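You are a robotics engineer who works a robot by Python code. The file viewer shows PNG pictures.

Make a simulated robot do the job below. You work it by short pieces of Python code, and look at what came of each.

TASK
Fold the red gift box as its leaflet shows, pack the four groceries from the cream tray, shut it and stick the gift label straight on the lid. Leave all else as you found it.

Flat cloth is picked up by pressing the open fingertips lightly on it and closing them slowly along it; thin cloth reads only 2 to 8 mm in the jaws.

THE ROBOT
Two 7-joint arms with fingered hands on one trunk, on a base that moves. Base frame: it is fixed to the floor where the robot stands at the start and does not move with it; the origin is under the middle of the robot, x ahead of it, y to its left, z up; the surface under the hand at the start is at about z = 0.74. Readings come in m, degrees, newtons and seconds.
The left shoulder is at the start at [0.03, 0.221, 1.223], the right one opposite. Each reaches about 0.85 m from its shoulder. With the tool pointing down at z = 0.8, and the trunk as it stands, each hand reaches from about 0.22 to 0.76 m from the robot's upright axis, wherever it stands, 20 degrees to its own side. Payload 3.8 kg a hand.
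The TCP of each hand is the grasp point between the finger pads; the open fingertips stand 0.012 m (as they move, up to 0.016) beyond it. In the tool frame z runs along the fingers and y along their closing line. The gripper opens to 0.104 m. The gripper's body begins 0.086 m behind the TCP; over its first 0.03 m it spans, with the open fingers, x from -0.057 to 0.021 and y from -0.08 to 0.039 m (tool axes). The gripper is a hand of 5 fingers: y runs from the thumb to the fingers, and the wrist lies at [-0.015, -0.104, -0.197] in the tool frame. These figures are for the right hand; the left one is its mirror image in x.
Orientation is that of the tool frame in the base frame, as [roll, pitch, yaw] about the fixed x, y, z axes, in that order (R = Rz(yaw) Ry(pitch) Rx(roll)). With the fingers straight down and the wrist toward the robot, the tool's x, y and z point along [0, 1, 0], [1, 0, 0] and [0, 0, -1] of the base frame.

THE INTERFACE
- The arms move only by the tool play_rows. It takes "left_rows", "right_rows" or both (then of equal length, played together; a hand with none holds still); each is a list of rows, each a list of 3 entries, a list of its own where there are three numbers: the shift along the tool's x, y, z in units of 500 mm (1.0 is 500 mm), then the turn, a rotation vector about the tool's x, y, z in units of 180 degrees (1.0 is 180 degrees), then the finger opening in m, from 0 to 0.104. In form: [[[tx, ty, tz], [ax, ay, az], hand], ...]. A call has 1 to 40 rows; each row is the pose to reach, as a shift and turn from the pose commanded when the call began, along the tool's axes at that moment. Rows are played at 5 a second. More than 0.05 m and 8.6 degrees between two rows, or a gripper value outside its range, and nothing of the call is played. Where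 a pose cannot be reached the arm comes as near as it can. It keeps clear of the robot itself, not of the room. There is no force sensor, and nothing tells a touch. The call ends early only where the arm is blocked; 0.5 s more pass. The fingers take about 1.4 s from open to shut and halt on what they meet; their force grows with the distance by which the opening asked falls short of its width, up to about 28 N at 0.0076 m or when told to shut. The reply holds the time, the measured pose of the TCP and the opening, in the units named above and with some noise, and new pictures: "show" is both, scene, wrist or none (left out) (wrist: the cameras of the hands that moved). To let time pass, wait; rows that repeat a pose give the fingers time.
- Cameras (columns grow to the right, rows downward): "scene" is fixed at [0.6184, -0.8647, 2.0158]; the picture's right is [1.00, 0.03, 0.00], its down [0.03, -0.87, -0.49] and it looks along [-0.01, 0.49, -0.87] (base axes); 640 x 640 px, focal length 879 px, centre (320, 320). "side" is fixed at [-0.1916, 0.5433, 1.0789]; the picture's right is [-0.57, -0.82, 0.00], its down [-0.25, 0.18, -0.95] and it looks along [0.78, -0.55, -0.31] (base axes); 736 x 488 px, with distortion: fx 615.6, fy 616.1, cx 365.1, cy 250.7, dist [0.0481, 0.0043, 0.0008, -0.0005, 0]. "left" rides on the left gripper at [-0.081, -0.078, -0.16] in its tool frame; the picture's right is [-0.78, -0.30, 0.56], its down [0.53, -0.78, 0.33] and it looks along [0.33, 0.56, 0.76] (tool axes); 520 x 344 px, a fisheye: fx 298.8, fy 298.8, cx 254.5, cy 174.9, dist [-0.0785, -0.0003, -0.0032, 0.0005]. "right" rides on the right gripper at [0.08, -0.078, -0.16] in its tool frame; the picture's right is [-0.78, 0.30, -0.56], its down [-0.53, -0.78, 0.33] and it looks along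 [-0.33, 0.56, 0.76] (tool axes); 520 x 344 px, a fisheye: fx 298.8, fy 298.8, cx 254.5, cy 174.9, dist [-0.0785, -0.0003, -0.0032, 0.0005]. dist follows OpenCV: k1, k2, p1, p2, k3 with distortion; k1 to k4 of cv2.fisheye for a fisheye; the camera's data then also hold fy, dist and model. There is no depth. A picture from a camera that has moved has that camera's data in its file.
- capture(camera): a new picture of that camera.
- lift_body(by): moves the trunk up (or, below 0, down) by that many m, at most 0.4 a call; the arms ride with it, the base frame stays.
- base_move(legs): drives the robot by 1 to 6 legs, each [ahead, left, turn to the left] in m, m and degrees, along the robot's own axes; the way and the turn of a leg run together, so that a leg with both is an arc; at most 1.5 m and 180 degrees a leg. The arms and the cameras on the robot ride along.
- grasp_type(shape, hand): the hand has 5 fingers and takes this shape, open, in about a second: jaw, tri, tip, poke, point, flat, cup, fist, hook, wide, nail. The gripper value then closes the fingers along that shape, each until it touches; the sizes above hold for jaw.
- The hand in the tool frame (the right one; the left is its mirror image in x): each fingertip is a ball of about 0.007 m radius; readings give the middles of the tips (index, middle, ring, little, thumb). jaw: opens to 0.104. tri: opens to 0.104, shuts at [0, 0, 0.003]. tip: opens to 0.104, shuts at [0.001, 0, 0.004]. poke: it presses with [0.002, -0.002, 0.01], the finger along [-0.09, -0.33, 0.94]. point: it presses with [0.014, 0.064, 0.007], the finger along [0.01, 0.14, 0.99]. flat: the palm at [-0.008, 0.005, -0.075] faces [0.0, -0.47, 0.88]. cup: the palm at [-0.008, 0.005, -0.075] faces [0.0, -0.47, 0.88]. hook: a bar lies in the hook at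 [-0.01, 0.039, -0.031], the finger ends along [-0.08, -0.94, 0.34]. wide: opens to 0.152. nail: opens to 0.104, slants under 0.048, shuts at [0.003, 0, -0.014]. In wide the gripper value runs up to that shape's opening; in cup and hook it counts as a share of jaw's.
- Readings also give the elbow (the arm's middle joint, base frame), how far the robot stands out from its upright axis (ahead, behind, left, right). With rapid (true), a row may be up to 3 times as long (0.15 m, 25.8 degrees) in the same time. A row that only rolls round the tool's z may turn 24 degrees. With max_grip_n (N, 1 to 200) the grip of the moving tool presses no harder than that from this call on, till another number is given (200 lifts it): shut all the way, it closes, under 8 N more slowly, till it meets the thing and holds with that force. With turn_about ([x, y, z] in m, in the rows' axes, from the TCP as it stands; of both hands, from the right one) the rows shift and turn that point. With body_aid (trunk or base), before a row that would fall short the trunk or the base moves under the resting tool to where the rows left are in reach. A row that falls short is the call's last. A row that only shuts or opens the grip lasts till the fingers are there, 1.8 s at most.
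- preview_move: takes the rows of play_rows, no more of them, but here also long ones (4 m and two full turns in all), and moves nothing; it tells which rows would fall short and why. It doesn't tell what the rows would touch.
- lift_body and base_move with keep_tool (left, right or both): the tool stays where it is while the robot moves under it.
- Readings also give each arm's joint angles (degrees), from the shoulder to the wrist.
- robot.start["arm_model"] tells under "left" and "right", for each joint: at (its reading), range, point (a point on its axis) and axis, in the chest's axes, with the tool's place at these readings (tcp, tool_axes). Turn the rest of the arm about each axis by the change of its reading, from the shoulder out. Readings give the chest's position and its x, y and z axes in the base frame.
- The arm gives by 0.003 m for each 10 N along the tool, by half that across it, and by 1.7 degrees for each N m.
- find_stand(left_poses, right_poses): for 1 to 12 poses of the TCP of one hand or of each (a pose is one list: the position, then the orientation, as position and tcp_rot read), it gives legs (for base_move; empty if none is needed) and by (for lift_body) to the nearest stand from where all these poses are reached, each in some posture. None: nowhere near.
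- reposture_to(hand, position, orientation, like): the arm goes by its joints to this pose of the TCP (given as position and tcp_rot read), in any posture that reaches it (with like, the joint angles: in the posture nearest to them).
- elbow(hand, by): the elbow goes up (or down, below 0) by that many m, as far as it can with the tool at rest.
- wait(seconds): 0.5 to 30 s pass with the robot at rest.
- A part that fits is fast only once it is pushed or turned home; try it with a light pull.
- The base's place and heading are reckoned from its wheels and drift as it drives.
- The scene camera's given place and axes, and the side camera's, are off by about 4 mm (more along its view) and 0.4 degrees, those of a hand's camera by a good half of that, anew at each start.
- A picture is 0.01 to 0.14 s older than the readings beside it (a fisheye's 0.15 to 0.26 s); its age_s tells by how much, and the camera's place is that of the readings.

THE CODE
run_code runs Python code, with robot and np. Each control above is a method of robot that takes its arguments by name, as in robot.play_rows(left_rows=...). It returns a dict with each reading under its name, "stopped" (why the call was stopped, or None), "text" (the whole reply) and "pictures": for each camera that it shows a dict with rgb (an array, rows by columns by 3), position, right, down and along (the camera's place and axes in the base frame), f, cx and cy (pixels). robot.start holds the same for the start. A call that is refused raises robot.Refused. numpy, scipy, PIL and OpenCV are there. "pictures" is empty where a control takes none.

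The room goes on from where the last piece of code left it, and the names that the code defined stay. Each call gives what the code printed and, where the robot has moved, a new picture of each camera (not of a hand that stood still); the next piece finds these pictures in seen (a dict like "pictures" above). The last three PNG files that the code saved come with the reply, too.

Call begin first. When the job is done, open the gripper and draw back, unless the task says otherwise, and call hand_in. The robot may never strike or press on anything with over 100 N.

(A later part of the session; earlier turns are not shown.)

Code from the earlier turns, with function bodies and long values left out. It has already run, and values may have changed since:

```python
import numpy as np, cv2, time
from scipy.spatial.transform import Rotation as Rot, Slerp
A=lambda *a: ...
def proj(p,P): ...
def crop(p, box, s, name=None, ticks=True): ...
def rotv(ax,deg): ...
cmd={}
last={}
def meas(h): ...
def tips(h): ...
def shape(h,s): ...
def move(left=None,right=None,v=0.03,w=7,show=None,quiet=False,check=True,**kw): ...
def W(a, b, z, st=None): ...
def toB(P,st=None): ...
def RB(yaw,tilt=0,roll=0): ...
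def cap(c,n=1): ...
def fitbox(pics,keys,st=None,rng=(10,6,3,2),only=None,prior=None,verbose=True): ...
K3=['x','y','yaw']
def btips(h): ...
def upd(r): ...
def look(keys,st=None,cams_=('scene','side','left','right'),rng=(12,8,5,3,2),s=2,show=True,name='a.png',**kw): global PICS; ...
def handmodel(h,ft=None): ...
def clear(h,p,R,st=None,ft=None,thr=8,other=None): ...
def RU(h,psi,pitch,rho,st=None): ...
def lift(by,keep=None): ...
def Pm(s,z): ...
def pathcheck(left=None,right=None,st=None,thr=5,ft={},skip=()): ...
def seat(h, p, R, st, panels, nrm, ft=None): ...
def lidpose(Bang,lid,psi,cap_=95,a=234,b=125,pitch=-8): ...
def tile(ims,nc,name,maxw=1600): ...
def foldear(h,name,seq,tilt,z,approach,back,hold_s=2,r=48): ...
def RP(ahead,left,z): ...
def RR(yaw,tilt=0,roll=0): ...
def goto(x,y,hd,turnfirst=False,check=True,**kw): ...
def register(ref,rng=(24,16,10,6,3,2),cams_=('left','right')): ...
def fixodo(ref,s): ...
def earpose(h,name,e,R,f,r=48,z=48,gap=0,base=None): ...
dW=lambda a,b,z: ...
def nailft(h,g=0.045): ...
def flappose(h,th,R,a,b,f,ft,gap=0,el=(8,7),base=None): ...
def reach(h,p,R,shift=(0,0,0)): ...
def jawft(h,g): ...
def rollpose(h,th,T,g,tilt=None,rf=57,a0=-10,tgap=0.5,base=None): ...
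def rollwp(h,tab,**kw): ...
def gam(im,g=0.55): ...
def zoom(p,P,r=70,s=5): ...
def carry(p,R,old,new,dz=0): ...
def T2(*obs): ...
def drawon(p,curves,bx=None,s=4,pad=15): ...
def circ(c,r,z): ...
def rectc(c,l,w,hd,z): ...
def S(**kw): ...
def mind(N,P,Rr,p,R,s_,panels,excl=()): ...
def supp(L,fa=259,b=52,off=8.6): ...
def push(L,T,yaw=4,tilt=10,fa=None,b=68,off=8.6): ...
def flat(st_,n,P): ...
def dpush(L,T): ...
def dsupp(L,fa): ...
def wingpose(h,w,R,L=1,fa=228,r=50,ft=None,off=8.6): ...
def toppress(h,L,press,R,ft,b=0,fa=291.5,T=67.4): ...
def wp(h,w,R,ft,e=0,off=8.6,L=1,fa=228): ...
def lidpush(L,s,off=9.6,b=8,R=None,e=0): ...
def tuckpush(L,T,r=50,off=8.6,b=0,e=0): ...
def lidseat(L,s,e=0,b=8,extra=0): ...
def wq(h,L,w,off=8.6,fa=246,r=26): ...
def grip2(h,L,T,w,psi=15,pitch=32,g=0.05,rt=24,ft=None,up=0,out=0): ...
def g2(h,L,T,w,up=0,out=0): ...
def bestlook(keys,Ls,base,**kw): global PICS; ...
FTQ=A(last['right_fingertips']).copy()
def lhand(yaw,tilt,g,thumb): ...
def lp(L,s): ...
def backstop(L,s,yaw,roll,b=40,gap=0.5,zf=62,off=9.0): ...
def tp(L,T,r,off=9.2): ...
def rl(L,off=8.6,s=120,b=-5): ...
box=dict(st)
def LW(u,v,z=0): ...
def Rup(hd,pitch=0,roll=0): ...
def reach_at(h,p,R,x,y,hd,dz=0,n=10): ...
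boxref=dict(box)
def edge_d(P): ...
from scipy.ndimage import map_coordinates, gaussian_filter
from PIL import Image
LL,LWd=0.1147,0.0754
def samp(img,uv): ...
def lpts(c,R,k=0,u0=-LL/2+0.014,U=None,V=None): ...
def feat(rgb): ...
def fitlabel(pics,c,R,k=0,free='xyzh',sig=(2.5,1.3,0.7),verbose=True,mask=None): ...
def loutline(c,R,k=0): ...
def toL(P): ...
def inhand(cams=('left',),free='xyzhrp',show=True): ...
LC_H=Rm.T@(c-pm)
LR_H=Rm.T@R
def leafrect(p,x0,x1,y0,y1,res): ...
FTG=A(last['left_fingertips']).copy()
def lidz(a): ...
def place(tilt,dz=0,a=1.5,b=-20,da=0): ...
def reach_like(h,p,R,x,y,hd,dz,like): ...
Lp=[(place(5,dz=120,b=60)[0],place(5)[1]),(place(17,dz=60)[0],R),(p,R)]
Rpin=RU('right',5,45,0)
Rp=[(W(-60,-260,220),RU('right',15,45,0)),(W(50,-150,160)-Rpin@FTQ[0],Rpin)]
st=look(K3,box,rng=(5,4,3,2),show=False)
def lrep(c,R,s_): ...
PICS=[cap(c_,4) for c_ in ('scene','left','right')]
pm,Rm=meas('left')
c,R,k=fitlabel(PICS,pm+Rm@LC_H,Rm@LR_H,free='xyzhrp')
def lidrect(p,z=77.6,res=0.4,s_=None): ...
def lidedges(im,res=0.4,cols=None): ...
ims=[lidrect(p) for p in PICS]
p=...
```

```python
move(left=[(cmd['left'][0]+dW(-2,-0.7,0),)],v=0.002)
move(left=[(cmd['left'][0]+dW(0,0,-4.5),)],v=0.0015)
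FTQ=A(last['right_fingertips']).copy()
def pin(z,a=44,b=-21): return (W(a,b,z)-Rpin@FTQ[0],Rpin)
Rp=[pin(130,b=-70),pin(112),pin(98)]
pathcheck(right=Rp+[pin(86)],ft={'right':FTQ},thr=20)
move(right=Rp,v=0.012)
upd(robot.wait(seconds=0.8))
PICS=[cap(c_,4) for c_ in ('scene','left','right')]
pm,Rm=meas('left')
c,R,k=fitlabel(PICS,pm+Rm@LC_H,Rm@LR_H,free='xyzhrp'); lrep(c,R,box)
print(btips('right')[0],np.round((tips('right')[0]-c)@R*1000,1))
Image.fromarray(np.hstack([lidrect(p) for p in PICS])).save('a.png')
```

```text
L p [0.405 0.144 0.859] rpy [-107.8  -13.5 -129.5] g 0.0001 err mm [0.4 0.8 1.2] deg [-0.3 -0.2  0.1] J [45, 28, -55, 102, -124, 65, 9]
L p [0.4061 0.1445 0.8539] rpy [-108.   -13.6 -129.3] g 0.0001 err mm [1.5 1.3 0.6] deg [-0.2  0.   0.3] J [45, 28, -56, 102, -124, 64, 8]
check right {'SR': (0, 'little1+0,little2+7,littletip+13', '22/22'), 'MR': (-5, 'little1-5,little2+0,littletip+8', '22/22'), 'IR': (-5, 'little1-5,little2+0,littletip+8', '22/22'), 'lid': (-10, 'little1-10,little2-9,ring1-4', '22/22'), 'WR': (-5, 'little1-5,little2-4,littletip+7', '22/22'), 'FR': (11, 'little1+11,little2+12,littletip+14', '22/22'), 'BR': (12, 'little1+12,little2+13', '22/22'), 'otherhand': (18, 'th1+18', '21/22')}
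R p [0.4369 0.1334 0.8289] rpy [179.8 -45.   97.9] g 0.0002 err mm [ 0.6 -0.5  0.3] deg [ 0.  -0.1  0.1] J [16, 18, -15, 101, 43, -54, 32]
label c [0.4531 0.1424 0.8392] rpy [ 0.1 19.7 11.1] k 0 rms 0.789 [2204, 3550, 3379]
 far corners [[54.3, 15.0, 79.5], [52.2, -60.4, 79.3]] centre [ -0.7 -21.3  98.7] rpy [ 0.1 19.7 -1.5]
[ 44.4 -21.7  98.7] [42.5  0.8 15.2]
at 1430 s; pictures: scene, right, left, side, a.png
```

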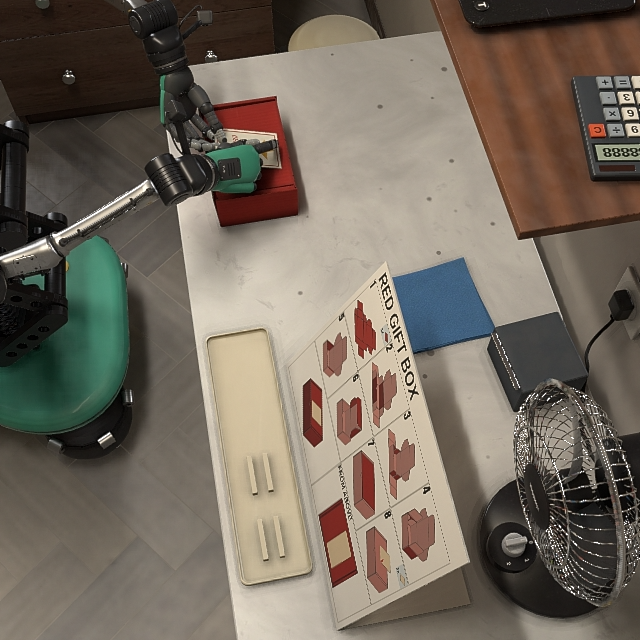

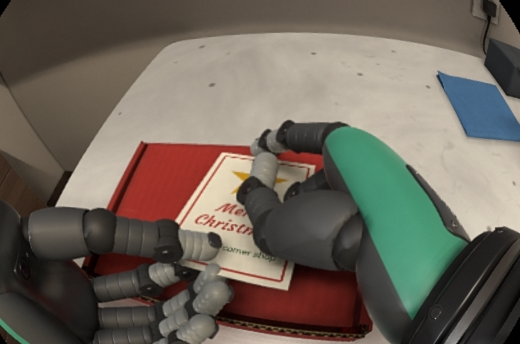

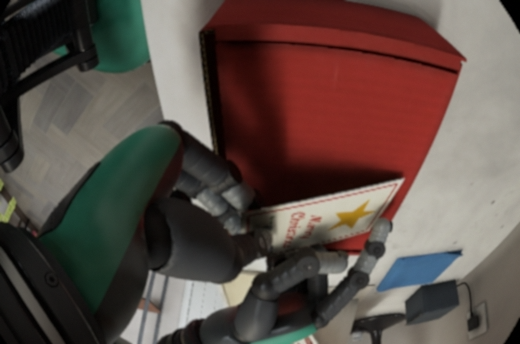

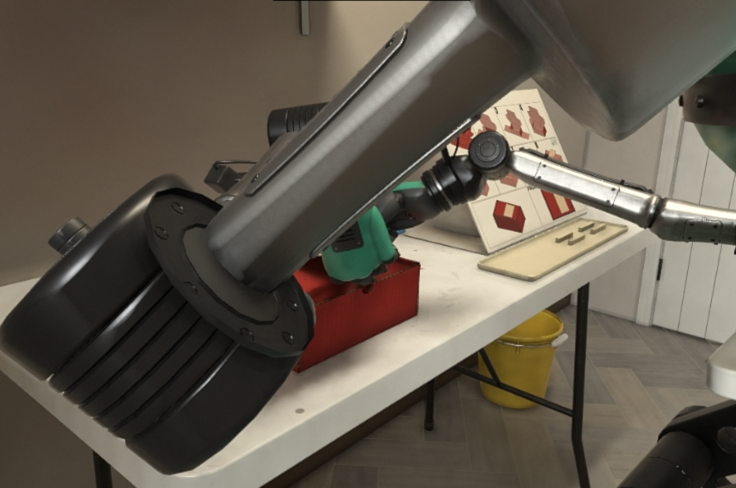

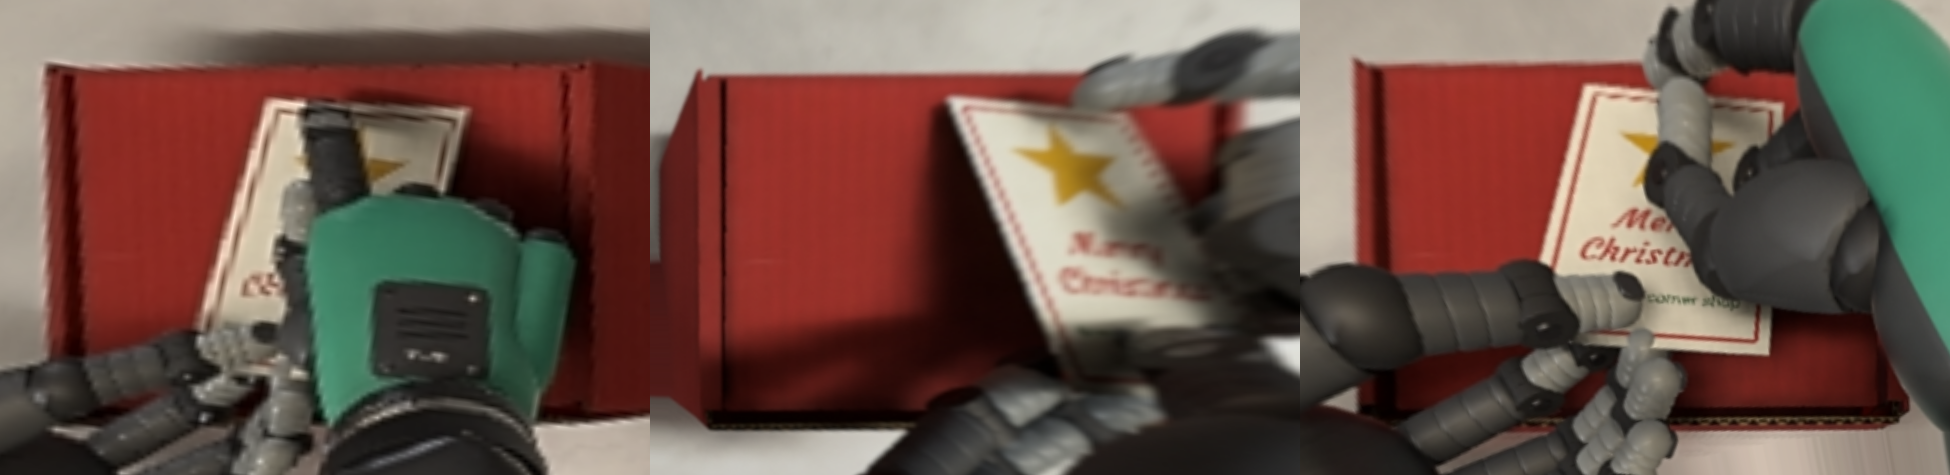

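```python
move(right=[(cmd['right'][0]+dW(0,0,30),)],v=0.005)
move(right=[(W(50,-150,160)-Rpin@FTQ[0],Rpin)],v=0.02)
upd(robot.wait(seconds=0.8))
PICS=[cap(c_,4) for c_ in ('scene','left','right')]
c,R,k=fitlabel(PICS,c,R,free='xyzhrp',sig=(4,2.5,1.3,0.7)); lrep(c,R,box)
pm,Rm=meas('left'); print('in hand',np.round(Rm.T@(c-pm)*1000,1),np.round(np.degrees(Rot.from_matrix(LR_H.T@Rm.T@R).as_rotvec()),1))
for p in PICS:
    c1,R1,_=fitlabel([p],c,R,free='xyh',verbose=False); lrep(c1,R1,box)
Image.fromarray(np.hstack([lidrect(p) for p in PICS])).save('a.png')
```

```text
R p [0.4364 0.135  0.8579] rpy [179.8 -45.   97.9] g 0.0002 err mm [ 0.1  1.1 -0.7] deg [ 0.  -0.1  0.1] J [17, 18, -14, 105, 42, -58, 35]
R p [0.4709 0.0076 0.8907] rpy [179.9 -45.1  97.8] g 0.0002 err mm [ 0.5 -1.8  0.1] deg [ 0.1 -0.1  0.1] J [18, 30, -2, 101, 62, -63, 24]
label c [0.4535 0.1423 0.8374] rpy [ 4.  19.2 13.5] k 0 rms 0.464 [7254, 6879, 7308]
 far corners [[54.1, 17.0, 80.6], [53.5, -58.3, 75.6]] centre [ -0.4 -21.5  96.9] rpy [ 4.  19.2  0.9]
in hand [-31.4  -3.2  38.8] [4.  2.2 0.7]
 far corners [[54.8, 18.9, 80.3], [53.1, -56.3, 75.7]] centre [ -0.2 -18.6  96.9] rpy [ 3.7 19.2 -0. ]
 far corners [[53.9, 14.2, 79.9], [50.3, -61.1, 75.9]] centre [ -2.  -21.9  96.9] rpy [ 3.2 19.3 -1.7]
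 far corners [[56.6, 14.4, 80.4], [55.1, -60.9, 75.7]] centre [  1.7 -23.3  96.9] rpy [ 3.8 19.2  0.1]
at 1435 s; pictures: scene, right, side, a.png
```

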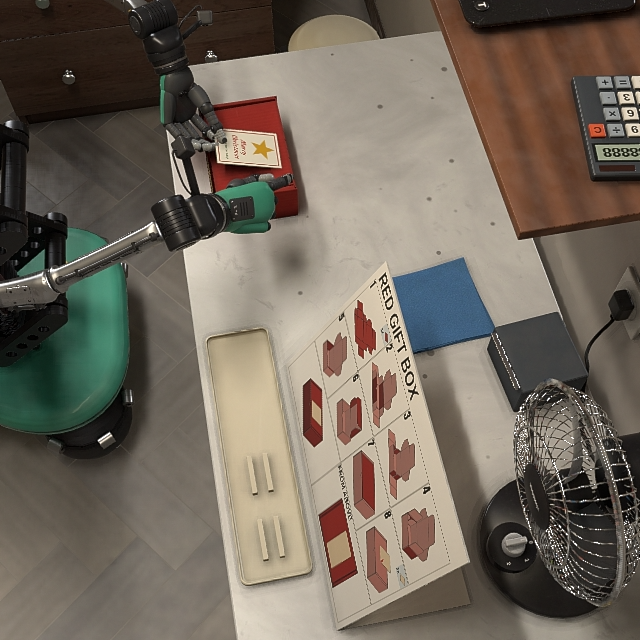

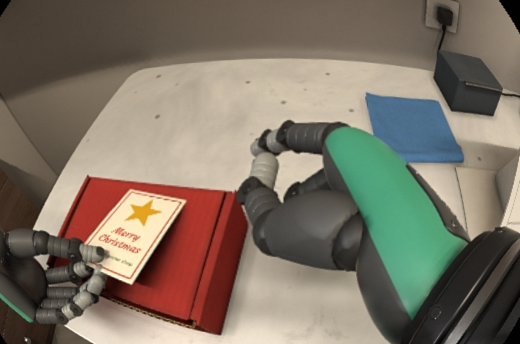

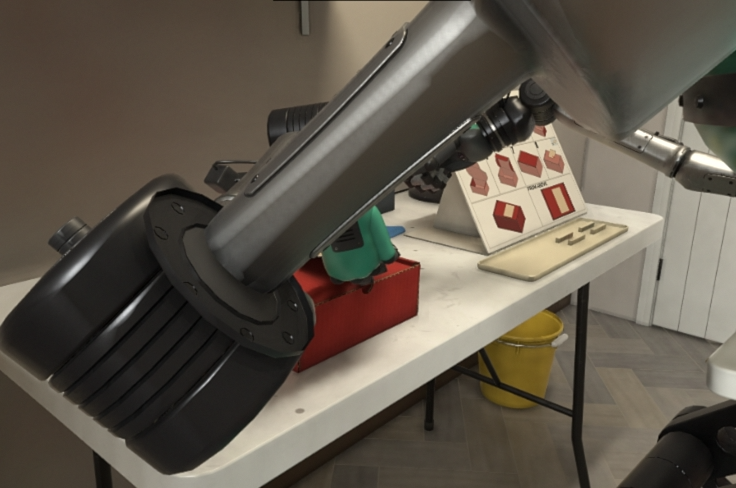

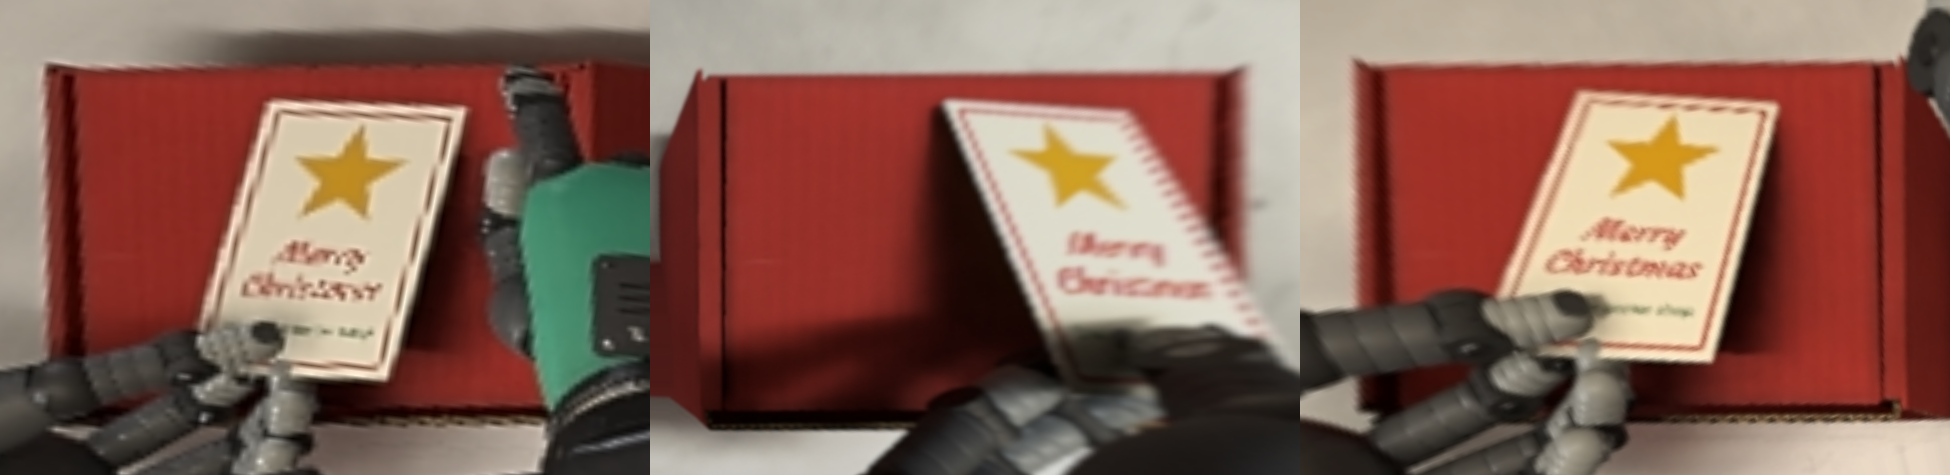

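```python
import inspect
upd(robot.wait(seconds=0.7))
print(cmd)
print(box)
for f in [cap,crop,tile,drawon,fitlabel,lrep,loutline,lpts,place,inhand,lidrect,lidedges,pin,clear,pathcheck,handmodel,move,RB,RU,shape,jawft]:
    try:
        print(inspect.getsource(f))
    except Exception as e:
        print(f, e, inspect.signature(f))
```

```text
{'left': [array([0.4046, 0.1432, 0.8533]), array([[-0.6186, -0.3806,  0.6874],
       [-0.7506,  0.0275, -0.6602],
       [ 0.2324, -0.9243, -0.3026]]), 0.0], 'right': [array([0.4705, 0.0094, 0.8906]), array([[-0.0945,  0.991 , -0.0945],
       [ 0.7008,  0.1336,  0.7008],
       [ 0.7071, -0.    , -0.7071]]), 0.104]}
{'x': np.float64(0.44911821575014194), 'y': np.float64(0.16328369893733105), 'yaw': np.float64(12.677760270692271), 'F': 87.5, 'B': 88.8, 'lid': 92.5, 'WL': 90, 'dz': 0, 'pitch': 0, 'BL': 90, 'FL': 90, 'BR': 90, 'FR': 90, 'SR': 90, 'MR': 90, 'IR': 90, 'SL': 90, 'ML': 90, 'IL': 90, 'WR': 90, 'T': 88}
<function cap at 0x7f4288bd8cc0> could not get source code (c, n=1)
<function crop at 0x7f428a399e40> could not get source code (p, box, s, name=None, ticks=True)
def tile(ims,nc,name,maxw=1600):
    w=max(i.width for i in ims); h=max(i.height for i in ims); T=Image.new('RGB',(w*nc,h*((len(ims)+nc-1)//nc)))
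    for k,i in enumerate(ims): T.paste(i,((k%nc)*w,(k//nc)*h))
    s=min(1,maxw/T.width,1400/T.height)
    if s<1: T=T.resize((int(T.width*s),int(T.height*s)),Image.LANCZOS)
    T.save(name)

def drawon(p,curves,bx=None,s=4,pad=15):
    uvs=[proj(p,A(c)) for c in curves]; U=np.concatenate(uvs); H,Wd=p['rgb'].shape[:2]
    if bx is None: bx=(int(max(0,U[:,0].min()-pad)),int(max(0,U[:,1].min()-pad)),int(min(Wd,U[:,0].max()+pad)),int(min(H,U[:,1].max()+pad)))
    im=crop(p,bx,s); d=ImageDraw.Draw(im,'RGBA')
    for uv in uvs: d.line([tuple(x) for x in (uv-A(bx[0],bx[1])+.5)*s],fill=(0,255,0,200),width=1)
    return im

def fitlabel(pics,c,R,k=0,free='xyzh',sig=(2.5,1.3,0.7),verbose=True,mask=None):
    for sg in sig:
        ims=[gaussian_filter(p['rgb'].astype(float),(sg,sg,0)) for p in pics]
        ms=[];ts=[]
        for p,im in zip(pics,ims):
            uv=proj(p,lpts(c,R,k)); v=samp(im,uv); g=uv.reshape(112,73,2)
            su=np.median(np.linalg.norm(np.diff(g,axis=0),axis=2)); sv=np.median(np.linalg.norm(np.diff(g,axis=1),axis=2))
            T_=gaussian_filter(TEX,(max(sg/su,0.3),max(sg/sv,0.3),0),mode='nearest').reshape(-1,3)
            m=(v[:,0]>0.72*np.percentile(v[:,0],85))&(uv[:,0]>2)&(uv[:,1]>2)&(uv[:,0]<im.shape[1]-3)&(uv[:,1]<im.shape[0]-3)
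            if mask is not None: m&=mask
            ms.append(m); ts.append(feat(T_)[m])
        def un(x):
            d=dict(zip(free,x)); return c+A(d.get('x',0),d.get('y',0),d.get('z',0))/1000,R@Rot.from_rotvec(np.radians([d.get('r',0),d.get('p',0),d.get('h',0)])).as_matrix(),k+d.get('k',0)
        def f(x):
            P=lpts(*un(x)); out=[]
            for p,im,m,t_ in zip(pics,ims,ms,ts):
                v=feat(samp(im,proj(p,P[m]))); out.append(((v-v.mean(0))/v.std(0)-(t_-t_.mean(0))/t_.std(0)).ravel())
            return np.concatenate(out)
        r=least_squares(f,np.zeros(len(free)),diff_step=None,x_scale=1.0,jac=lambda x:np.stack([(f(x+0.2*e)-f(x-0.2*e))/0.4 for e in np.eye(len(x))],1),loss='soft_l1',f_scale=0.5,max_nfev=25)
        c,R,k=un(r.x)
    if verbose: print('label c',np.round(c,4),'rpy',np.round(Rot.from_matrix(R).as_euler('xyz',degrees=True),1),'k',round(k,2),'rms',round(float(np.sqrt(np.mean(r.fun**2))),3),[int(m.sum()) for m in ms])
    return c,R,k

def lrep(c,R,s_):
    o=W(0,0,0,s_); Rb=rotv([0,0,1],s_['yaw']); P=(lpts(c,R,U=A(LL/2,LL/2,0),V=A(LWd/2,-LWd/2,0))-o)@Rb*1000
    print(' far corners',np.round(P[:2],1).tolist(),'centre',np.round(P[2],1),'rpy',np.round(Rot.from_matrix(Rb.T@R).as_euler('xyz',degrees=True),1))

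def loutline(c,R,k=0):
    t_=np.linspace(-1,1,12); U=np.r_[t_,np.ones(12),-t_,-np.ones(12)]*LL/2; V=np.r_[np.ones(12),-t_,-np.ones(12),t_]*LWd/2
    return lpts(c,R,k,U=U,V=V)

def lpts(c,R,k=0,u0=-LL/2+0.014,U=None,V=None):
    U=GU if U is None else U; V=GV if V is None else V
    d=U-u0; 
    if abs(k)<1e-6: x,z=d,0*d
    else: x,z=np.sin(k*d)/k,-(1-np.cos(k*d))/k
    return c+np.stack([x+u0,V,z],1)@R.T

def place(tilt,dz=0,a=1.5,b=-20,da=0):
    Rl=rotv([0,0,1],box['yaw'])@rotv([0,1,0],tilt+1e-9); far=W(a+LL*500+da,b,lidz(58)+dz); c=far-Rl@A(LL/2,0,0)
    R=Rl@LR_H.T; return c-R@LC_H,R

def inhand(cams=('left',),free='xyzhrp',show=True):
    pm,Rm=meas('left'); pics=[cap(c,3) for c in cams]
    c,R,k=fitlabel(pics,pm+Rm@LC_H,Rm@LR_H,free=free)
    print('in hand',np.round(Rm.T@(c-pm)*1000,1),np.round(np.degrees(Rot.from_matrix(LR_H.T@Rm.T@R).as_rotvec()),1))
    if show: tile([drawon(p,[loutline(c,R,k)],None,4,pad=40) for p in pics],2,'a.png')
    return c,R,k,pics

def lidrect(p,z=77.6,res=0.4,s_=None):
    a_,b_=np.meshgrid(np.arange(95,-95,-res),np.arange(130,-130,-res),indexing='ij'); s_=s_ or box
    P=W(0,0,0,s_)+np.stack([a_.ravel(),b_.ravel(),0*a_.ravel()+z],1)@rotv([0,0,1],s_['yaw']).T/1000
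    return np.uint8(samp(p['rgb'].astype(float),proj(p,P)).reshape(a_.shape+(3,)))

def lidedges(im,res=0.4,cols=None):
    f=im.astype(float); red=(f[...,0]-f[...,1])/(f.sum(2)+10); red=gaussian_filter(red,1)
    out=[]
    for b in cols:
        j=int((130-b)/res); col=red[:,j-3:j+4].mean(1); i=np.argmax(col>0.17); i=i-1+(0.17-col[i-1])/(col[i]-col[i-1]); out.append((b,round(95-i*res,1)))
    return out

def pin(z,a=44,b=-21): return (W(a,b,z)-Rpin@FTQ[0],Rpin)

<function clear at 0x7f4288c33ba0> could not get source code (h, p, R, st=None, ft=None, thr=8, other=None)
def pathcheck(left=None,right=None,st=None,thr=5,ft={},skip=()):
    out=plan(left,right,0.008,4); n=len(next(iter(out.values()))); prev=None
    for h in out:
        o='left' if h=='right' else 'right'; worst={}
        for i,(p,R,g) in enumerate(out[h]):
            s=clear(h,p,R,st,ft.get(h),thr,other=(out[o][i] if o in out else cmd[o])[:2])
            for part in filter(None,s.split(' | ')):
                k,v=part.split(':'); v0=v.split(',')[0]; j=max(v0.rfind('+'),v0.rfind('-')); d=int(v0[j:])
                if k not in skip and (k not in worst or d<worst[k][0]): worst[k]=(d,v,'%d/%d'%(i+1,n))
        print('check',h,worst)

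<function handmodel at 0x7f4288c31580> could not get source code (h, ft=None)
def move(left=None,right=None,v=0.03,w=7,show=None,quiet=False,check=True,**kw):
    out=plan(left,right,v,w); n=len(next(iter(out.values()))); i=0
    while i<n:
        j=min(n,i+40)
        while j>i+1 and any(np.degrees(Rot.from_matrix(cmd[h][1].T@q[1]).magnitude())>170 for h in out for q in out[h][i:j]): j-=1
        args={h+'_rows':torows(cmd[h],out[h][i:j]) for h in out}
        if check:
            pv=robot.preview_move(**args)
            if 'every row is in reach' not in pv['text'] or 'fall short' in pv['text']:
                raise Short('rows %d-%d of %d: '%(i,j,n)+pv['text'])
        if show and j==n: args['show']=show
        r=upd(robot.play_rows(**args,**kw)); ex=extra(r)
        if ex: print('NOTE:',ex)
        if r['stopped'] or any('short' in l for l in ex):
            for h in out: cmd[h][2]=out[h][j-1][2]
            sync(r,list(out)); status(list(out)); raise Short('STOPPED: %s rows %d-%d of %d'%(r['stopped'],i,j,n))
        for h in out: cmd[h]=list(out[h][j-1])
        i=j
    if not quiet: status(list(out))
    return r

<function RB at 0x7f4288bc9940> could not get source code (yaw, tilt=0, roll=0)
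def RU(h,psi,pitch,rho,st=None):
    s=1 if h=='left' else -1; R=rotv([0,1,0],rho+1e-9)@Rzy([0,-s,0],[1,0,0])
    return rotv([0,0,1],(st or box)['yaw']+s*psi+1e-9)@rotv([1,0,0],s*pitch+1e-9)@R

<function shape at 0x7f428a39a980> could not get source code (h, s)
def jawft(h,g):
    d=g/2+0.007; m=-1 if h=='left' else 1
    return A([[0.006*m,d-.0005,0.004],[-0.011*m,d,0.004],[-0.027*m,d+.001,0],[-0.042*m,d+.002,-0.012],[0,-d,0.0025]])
at 1435 s; pictures: scene, side
```

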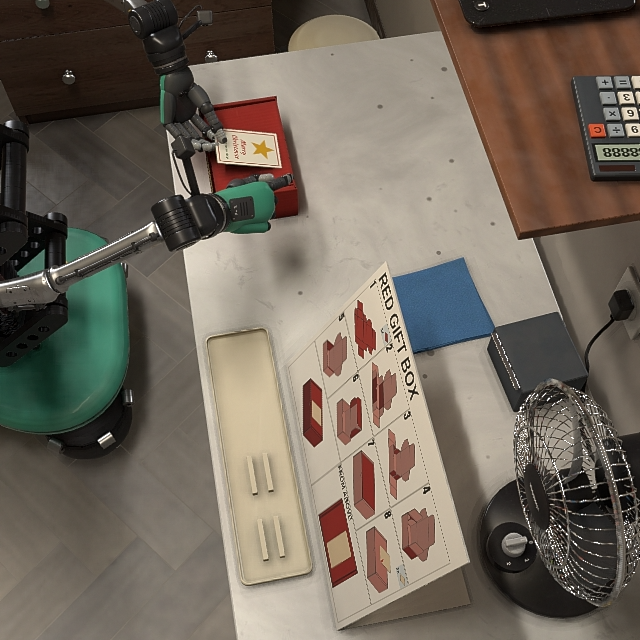

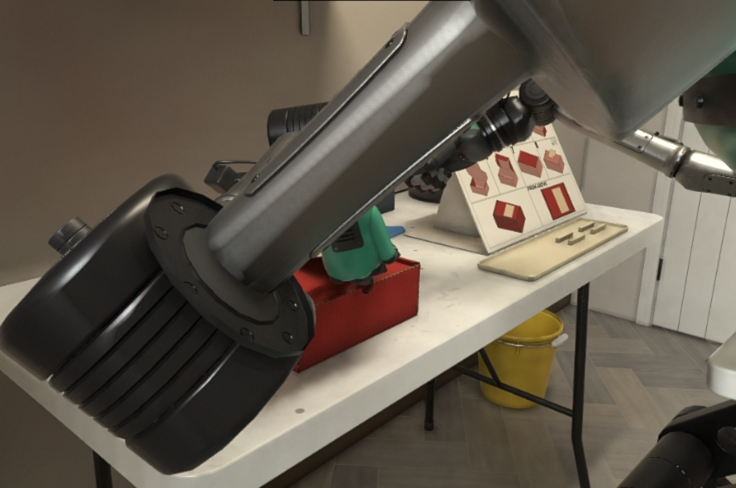

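```python
ps={k:cap(k,3) for k in ['scene','left','right']}
c,R,k=fitlabel([ps['scene'],ps['left']],c,R,free='xyzhrp'); lrep(c,R,box)
tile([drawon(ps['scene'],[loutline(c,R)],(150,70,320,240),5),crop(ps['left'],(0,0,520,344),2),crop(ps['right'],(0,0,520,344),2)],2,'a.png')
for h in ['left','right']:
    print(h,np.round([toB(t) for t in tips(h)],1))
n_,p_,r_=handmodel('right',FTQ)
print(len(n_)); print(FTQ)
for a_,b_,c_ in zip(n_,p_,r_): print(a_,np.round(b_*1000),round(c_*1000,1))
```

```text
label c [0.4519 0.1442 0.8382] rpy [ 2.9 19.2 12.2] k 0 rms 0.334 [7346, 6731]
 far corners [[53.7, 18.0, 80.6], [51.7, -57.3, 77.0]] centre [ -1.4 -19.2  97.7] rpy [ 2.9 19.2 -0.5]
left [[-41.9  -8.  106.8]
 [-55.1 -17.2 109.7]
 [-66.7 -25.2 117.3]
 [-86.1 -25.3 124.2]
 [-43.2 -11.3 116.7]]
right [[  49.8 -150.9  159.7]
 [ -24.7 -202.4  185.2]
 [ -28.1 -217.4  177.4]
 [ -30.1 -228.1  170.5]
 [  16.9 -165.1  181.6]]
160
[[ 0.0143  0.0623  0.0003]
 [-0.0084 -0.0075 -0.0586]
 [-0.0247 -0.0096 -0.0639]
 [-0.0372 -0.0107 -0.0666]
 [ 0.0178  0.0307 -0.0272]]
index1 [ 10.  30. -78.] 9.0
index1 [ 10.  33. -73.] 9.0
index1 [ 11.  35. -67.] 9.0
index1 [ 11.  38. -62.] 9.0
index1 [ 11.  40. -57.] 9.0
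index1 [ 11.  43. -52.] 9.0
index1 [ 12.  45. -46.] 9.0
index1 [ 12.  48. -41.] 9.0
index1 [ 12.  50. -36.] 9.0
index2 [ 12.  50. -36.] 8.0
index2 [ 13.  54. -29.] 8.0
index2 [ 13.  58. -22.] 8.0
index2 [ 14.  62. -16.] 8.0
indextip [ 14.  62. -16.] 7.0
indextip [14. 62. -8.] 7.0
indextip [14. 62.  0.] 7.0
middle1 [-10.  32. -80.] 9.0
middle1 [-10.  32. -74.] 9.0
middle1 [-10.  32. -68.] 9.0
middle1 [-10.  33. -63.] 9.0
middle1 [-10.  33. -57.] 9.0
middle1 [-10.  33. -51.] 9.0
middle1 [-10.  34. -46.] 9.0
middle1 [-10.  34. -40.] 9.0
middle1 [-10.  34. -34.] 9.0
middle2 [-10.  34. -34.] 8.0
middle2 [-10.  28. -35.] 8.0
middle2 [ -9.  21. -37.] 8.0
middle2 [ -9.  14. -38.] 8.0
middle2 [ -9.   8. -39.] 8.0
middle2 [ -8.   2. -41.] 8.0
middletip [ -8.   1. -41.] 7.0
middletip [ -8.  -2. -47.] 7.0
middletip [ -8.  -4. -53.] 7.0
middletip [ -8.  -8. -59.] 7.0
ring1 [-29.  29. -82.] 9.0
ring1 [-29.  29. -76.] 9.0
ring1 [-29.  30. -70.] 9.0
ring1 [-29.  30. -65.] 9.0
ring1 [-29.  30. -59.] 9.0
ring1 [-29.  30. -53.] 9.0
ring1 [-29.  30. -48.] 9.0
ring1 [-29.  31. -42.] 9.0
ring1 [-29.  31. -36.] 9.0
ring2 [-29.  31. -36.] 8.0
ring2 [-28.  25. -38.] 8.0
ring2 [-27.  18. -40.] 8.0
ring2 [-26.  12. -42.] 8.0
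ring2 [-26.   6. -44.] 8.0
ring2 [-25.  -1. -46.] 8.0
ringtip [-25.  -1. -46.] 7.0
ringtip [-25.  -4. -52.] 7.0
ringtip [-25.  -7. -58.] 7.0
ringtip [-25. -10. -64.] 7.0
little1 [-46.  23. -85.] 9.0
little1 [-46.  23. -79.] 9.0
little1 [-46.  24. -74.] 9.0
little1 [-46.  24. -68.] 9.0
little1 [-46.  24. -62.] 9.0
little1 [-46.  24. -56.] 9.0
little1 [-46.  25. -51.] 9.0
little1 [-46.  25. -45.] 9.0
little2 [-46.  25. -45.] 8.0
little2 [-44.  18. -46.] 8.0
little2 [-42.  12. -47.] 8.0
little2 [-39.   5. -48.] 8.0
little2 [-37.  -2. -49.] 8.0
littletip [-37.  -2. -49.] 7.0
littletip [-37.  -5. -55.] 7.0
littletip [-37.  -8. -61.] 7.0
littletip [-37. -11. -67.] 7.0
th1 [  6. -28. -92.] 13.0
th1 [  7. -27. -86.] 13.0
th1 [  7. -26. -80.] 13.0
th1 [  8. -24. -74.] 13.0
th1 [  9. -23. -68.] 13.0
th1 [ 10. -22. -61.] 13.0
th1 [ 10. -21. -55.] 13.0
th1 [ 11. -19. -49.] 13.0
th2 [ 11. -19. -49.] 9.0
th2 [ 12. -15. -46.] 9.0
th2 [ 12. -10. -42.] 9.0
th2 [ 13.  -5. -39.] 9.0
th2 [ 14.  -0. -36.] 9.0
th2 [ 15.   4. -32.] 9.0
th2 [ 15.   9. -29.] 9.0
thtip [ 15.   9. -29.] 8.0
thtip [ 16.  16. -28.] 8.0
thtip [ 17.  23. -28.] 8.0
thtip [ 18.  31. -27.] 8.0
palm [  8.  24. -85.] 14.0
palm [  7.  19. -87.] 14.0
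palm [  7.  14. -90.] 14.0
palm [  6.   9. -92.] 14.0
palm [  5.   4. -95.] 14.0
palm [  5.  -1. -97.] 14.0
palm [   4.   -6. -100.] 14.0
palm [   3.  -11. -102.] 14.0
palm [   3.  -15. -104.] 14.0
palm [   2.  -20. -107.] 14.0
palm [   1.  -25. -109.] 14.0
palm [   1.  -30. -112.] 14.0
palm [   0.  -35. -114.] 14.0
palm [  -1.  -40. -117.] 14.0
palm [  -1.  -45. -119.] 14.0
palm [-16.  24. -85.] 14.0
palm [-16.  19. -87.] 14.0
palm [-16.  14. -90.] 14.0
palm [-16.   9. -92.] 14.0
palm [-16.   4. -95.] 14.0
palm [-16.  -1. -97.] 14.0
palm [ -16.   -6. -100.] 14.0
palm [ -16.  -11. -102.] 14.0
palm [ -16.  -15. -104.] 14.0
palm [ -16.  -20. -107.] 14.0
palm [ -16.  -25. -109.] 14.0
palm [ -16.  -30. -112.] 14.0
palm [ -16.  -35. -114.] 14.0
palm [ -16.  -40. -117.] 14.0
palm [ -16.  -45. -119.] 14.0
palm [-42.  24. -85.] 14.0
palm [-41.  19. -87.] 14.0
palm [-40.  14. -90.] 14.0
palm [-40.   9. -92.] 14.0
palm [-39.   4. -95.] 14.0
palm [-38.  -1. -97.] 14.0
palm [ -37.   -6. -100.] 14.0
palm [ -37.  -11. -102.] 14.0
palm [ -36.  -15. -104.] 14.0
palm [ -35.  -20. -107.] 14.0
palm [ -34.  -25. -109.] 14.0
palm [ -34.  -30. -112.] 14.0
palm [ -33.  -35. -114.] 14.0
palm [ -32.  -40. -117.] 14.0
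palm [ -31.  -45. -119.] 14.0
flange [ -15.  -68. -150.] 39.0
flange [ -15.  -72. -155.] 39.0
flange [ -15.  -75. -159.] 39.0
flange [ -15.  -79. -164.] 39.0
flange [ -15.  -82. -169.] 39.0
flange [ -15.  -86. -174.] 39.0
flange [ -15.  -90. -178.] 39.0
flange [ -15.  -93. -183.] 39.0
flange [ -15.  -97. -188.] 39.0
flange [ -15. -100. -192.] 39.0
flange [ -15. -104. -197.] 39.0
cam [  85.  -86. -170.] 20.0
cam [  85.  -86. -170.] 20.0
cam [  20.  -75. -160.] 7.0
cam [  25.  -76. -161.] 7.0
cam [  31.  -77. -162.] 7.0
cam [  36.  -78. -163.] 7.0
cam [  42.  -79. -164.] 7.0
cam [  47.  -80. -165.] 7.0
cam [  53.  -81. -165.] 7.0
cam [  58.  -82. -166.] 7.0
cam [  64.  -83. -167.] 7.0
cam [  69.  -84. -168.] 7.0
cam [  75.  -85. -169.] 7.0
cam [  80.  -86. -170.] 7.0
at 1435 s; pictures: a.png
```

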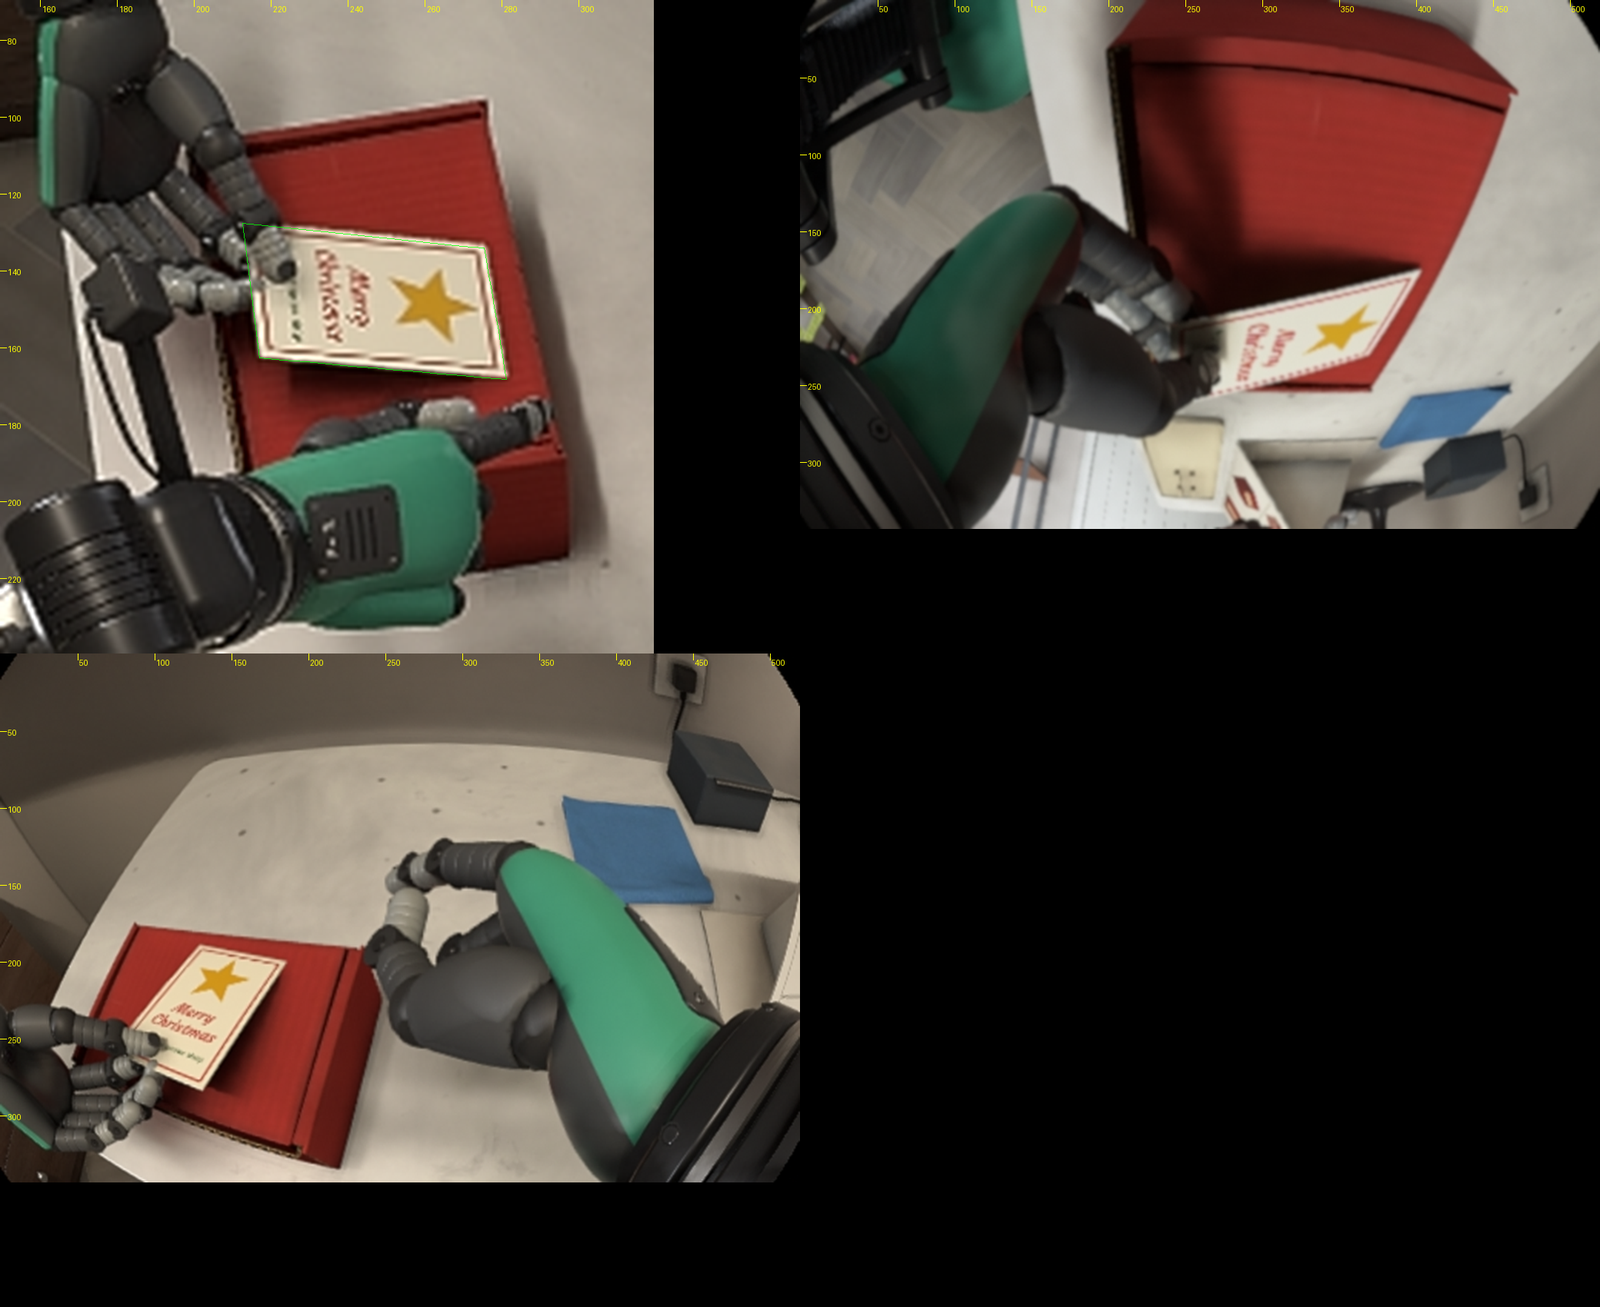

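```python
s=cap('scene',6); sd=cap('side',6)
im1=crop(s,(290,440,430,630),6); im2=crop(sd,(470,130,600,250),8)
tile([im1,im2],2,'a.png')
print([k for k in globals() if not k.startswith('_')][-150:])
```

```text
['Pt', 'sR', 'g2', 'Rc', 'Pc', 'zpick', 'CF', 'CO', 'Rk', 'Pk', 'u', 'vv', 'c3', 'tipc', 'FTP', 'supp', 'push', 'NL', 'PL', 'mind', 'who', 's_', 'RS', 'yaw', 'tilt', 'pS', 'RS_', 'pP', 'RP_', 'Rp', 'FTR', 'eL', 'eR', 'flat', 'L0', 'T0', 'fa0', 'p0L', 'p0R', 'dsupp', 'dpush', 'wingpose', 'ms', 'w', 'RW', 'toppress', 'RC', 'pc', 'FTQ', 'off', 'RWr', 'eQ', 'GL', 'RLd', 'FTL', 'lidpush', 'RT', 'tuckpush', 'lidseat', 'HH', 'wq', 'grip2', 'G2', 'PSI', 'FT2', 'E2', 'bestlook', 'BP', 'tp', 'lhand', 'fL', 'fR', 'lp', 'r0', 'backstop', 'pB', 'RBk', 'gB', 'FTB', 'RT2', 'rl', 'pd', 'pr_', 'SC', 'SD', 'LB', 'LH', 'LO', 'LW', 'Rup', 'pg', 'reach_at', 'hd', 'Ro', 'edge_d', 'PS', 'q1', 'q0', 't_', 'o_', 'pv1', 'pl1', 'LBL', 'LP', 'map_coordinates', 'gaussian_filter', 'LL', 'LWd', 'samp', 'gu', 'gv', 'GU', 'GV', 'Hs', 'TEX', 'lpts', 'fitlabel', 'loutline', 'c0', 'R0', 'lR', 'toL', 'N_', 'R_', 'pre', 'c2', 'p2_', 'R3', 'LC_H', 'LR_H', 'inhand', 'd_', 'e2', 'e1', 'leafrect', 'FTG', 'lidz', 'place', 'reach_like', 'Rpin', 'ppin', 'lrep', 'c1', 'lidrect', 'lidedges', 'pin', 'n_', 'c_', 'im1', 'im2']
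at 1435 s; pictures: a.png
```

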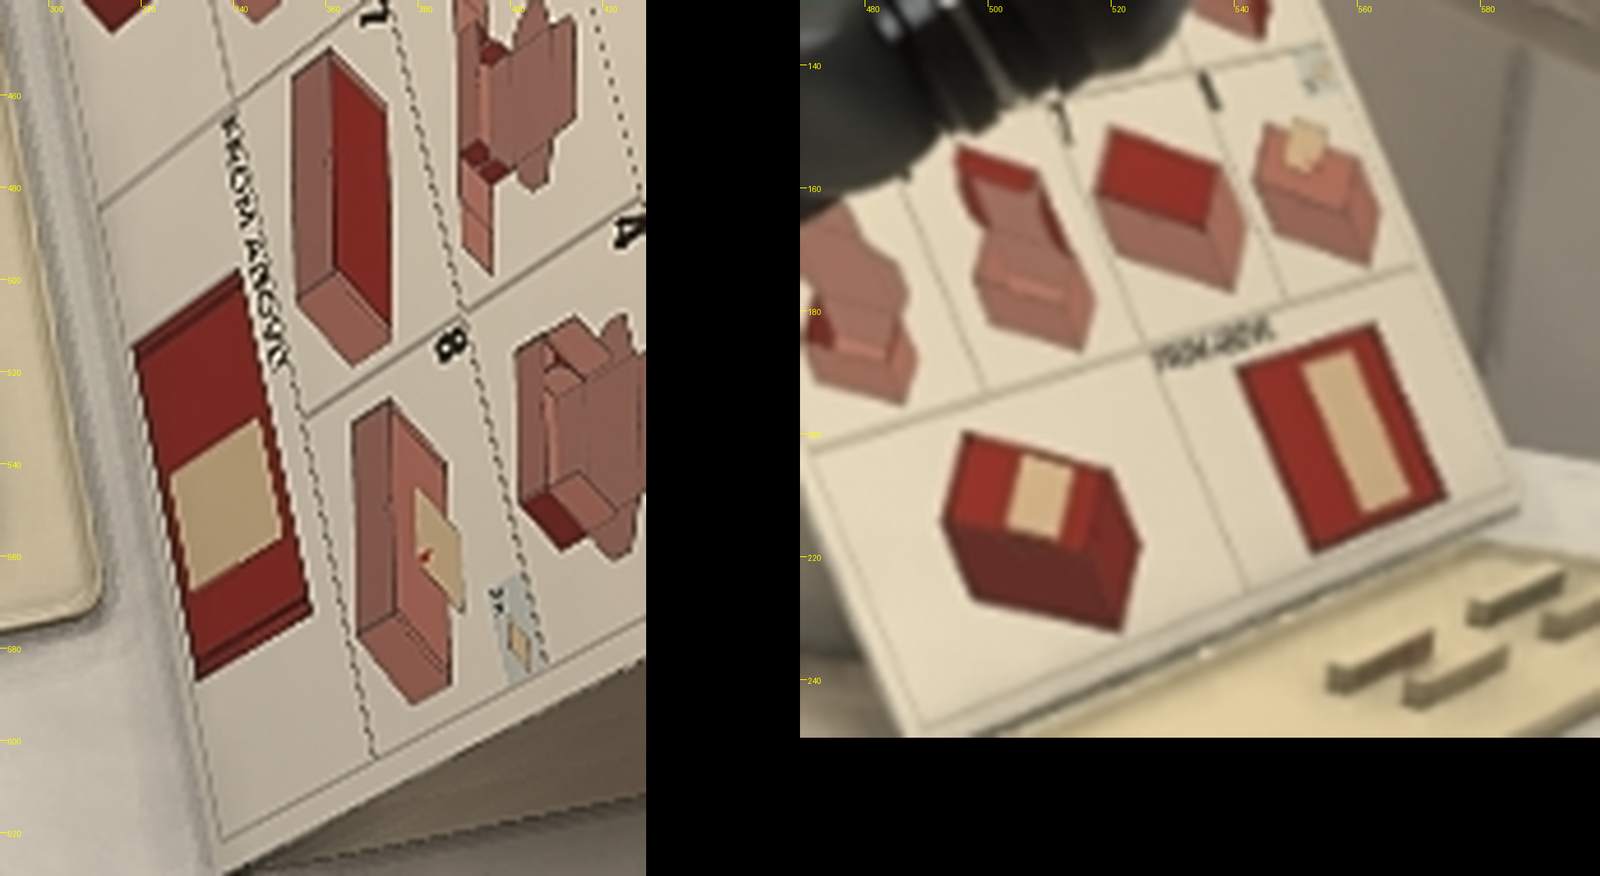

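```python
pm,Rm=meas('left'); ch0,Rh0=Rm.T@(c-pm),Rm.T@R
p0,R0,g0=cmd['left']
move(left=[(p0+A(0,0,0.005),R0,0)],v=0.002)
upd(robot.wait(seconds=0.7))
pm,Rm=meas('left')
ps={k:cap(k,3) for k in ['scene','left','right']}
c,R,k=fitlabel([ps['scene'],ps['left'],ps['right']],pm+Rm@ch0,Rm@Rh0,free='xyzhrp'); lrep(c,R,box)
print('in-hand change',np.round((Rm.T@(c-pm)-ch0)*1000,1),np.round(np.degrees(Rot.from_matrix(Rh0.T@Rm.T@R).as_rotvec()),1))
for kk in ['scene','left','right']:
    c1,R1,_=fitlabel([ps[kk]],c,R,free='xyh'); lrep(c1,R1,box)
tile([drawon(ps[kk],[loutline(c,R)],None,5,pad=40) for kk in ps],2,'a.png')
```

```text
L p [0.4053 0.1438 0.857 ] rpy [-107.9  -13.6 -129.5] g 0.0004 err mm [ 0.7  0.6 -1.3] deg [-0.3 -0.1  0.1] J [45, 28, -55, 102, -124, 65, 9]
label c [0.4528 0.1428 0.8415] rpy [ 3.8 19.5 13.6] k 0 rms 0.464 [7255, 6876, 7297]
 far corners [[53.4, 17.7, 84.2], [52.9, -57.5, 79.5]] centre [ -0.9 -20.8 101. ] rpy [ 3.8 19.5  0.9]
in-hand change [-0.3 -0.5  1.8] [0.4 0.4 1.4]
label c [0.4524 0.1455 0.8415] rpy [ 3.5 19.5 12.8] k 0 rms 0.195 [7449]
 far corners [[54.0, 19.8, 84.0], [52.7, -55.5, 79.6]] centre [ -0.7 -18.  101. ] rpy [ 3.5 19.5  0.2]
label c [0.4513 0.142  0.8415] rpy [ 3.  19.6 11.1] k 0 rms 0.3 [6738]
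 far corners [[53.1, 14.9, 83.6], [49.7, -60.3, 79.9]] centre [ -2.6 -21.2 101. ] rpy [ 3.  19.6 -1.5]
label c [0.4553 0.1414 0.8415] rpy [ 3.6 19.5 13. ] k 0 rms 0.184 [7423]
 far corners [[55.9, 15.2, 84.1], [54.7, -60.1, 79.6]] centre [  1.2 -22.7 101. ] rpy [ 3.6 19.5  0.3]
at 1437 s; pictures: scene, left, side, a.png
```

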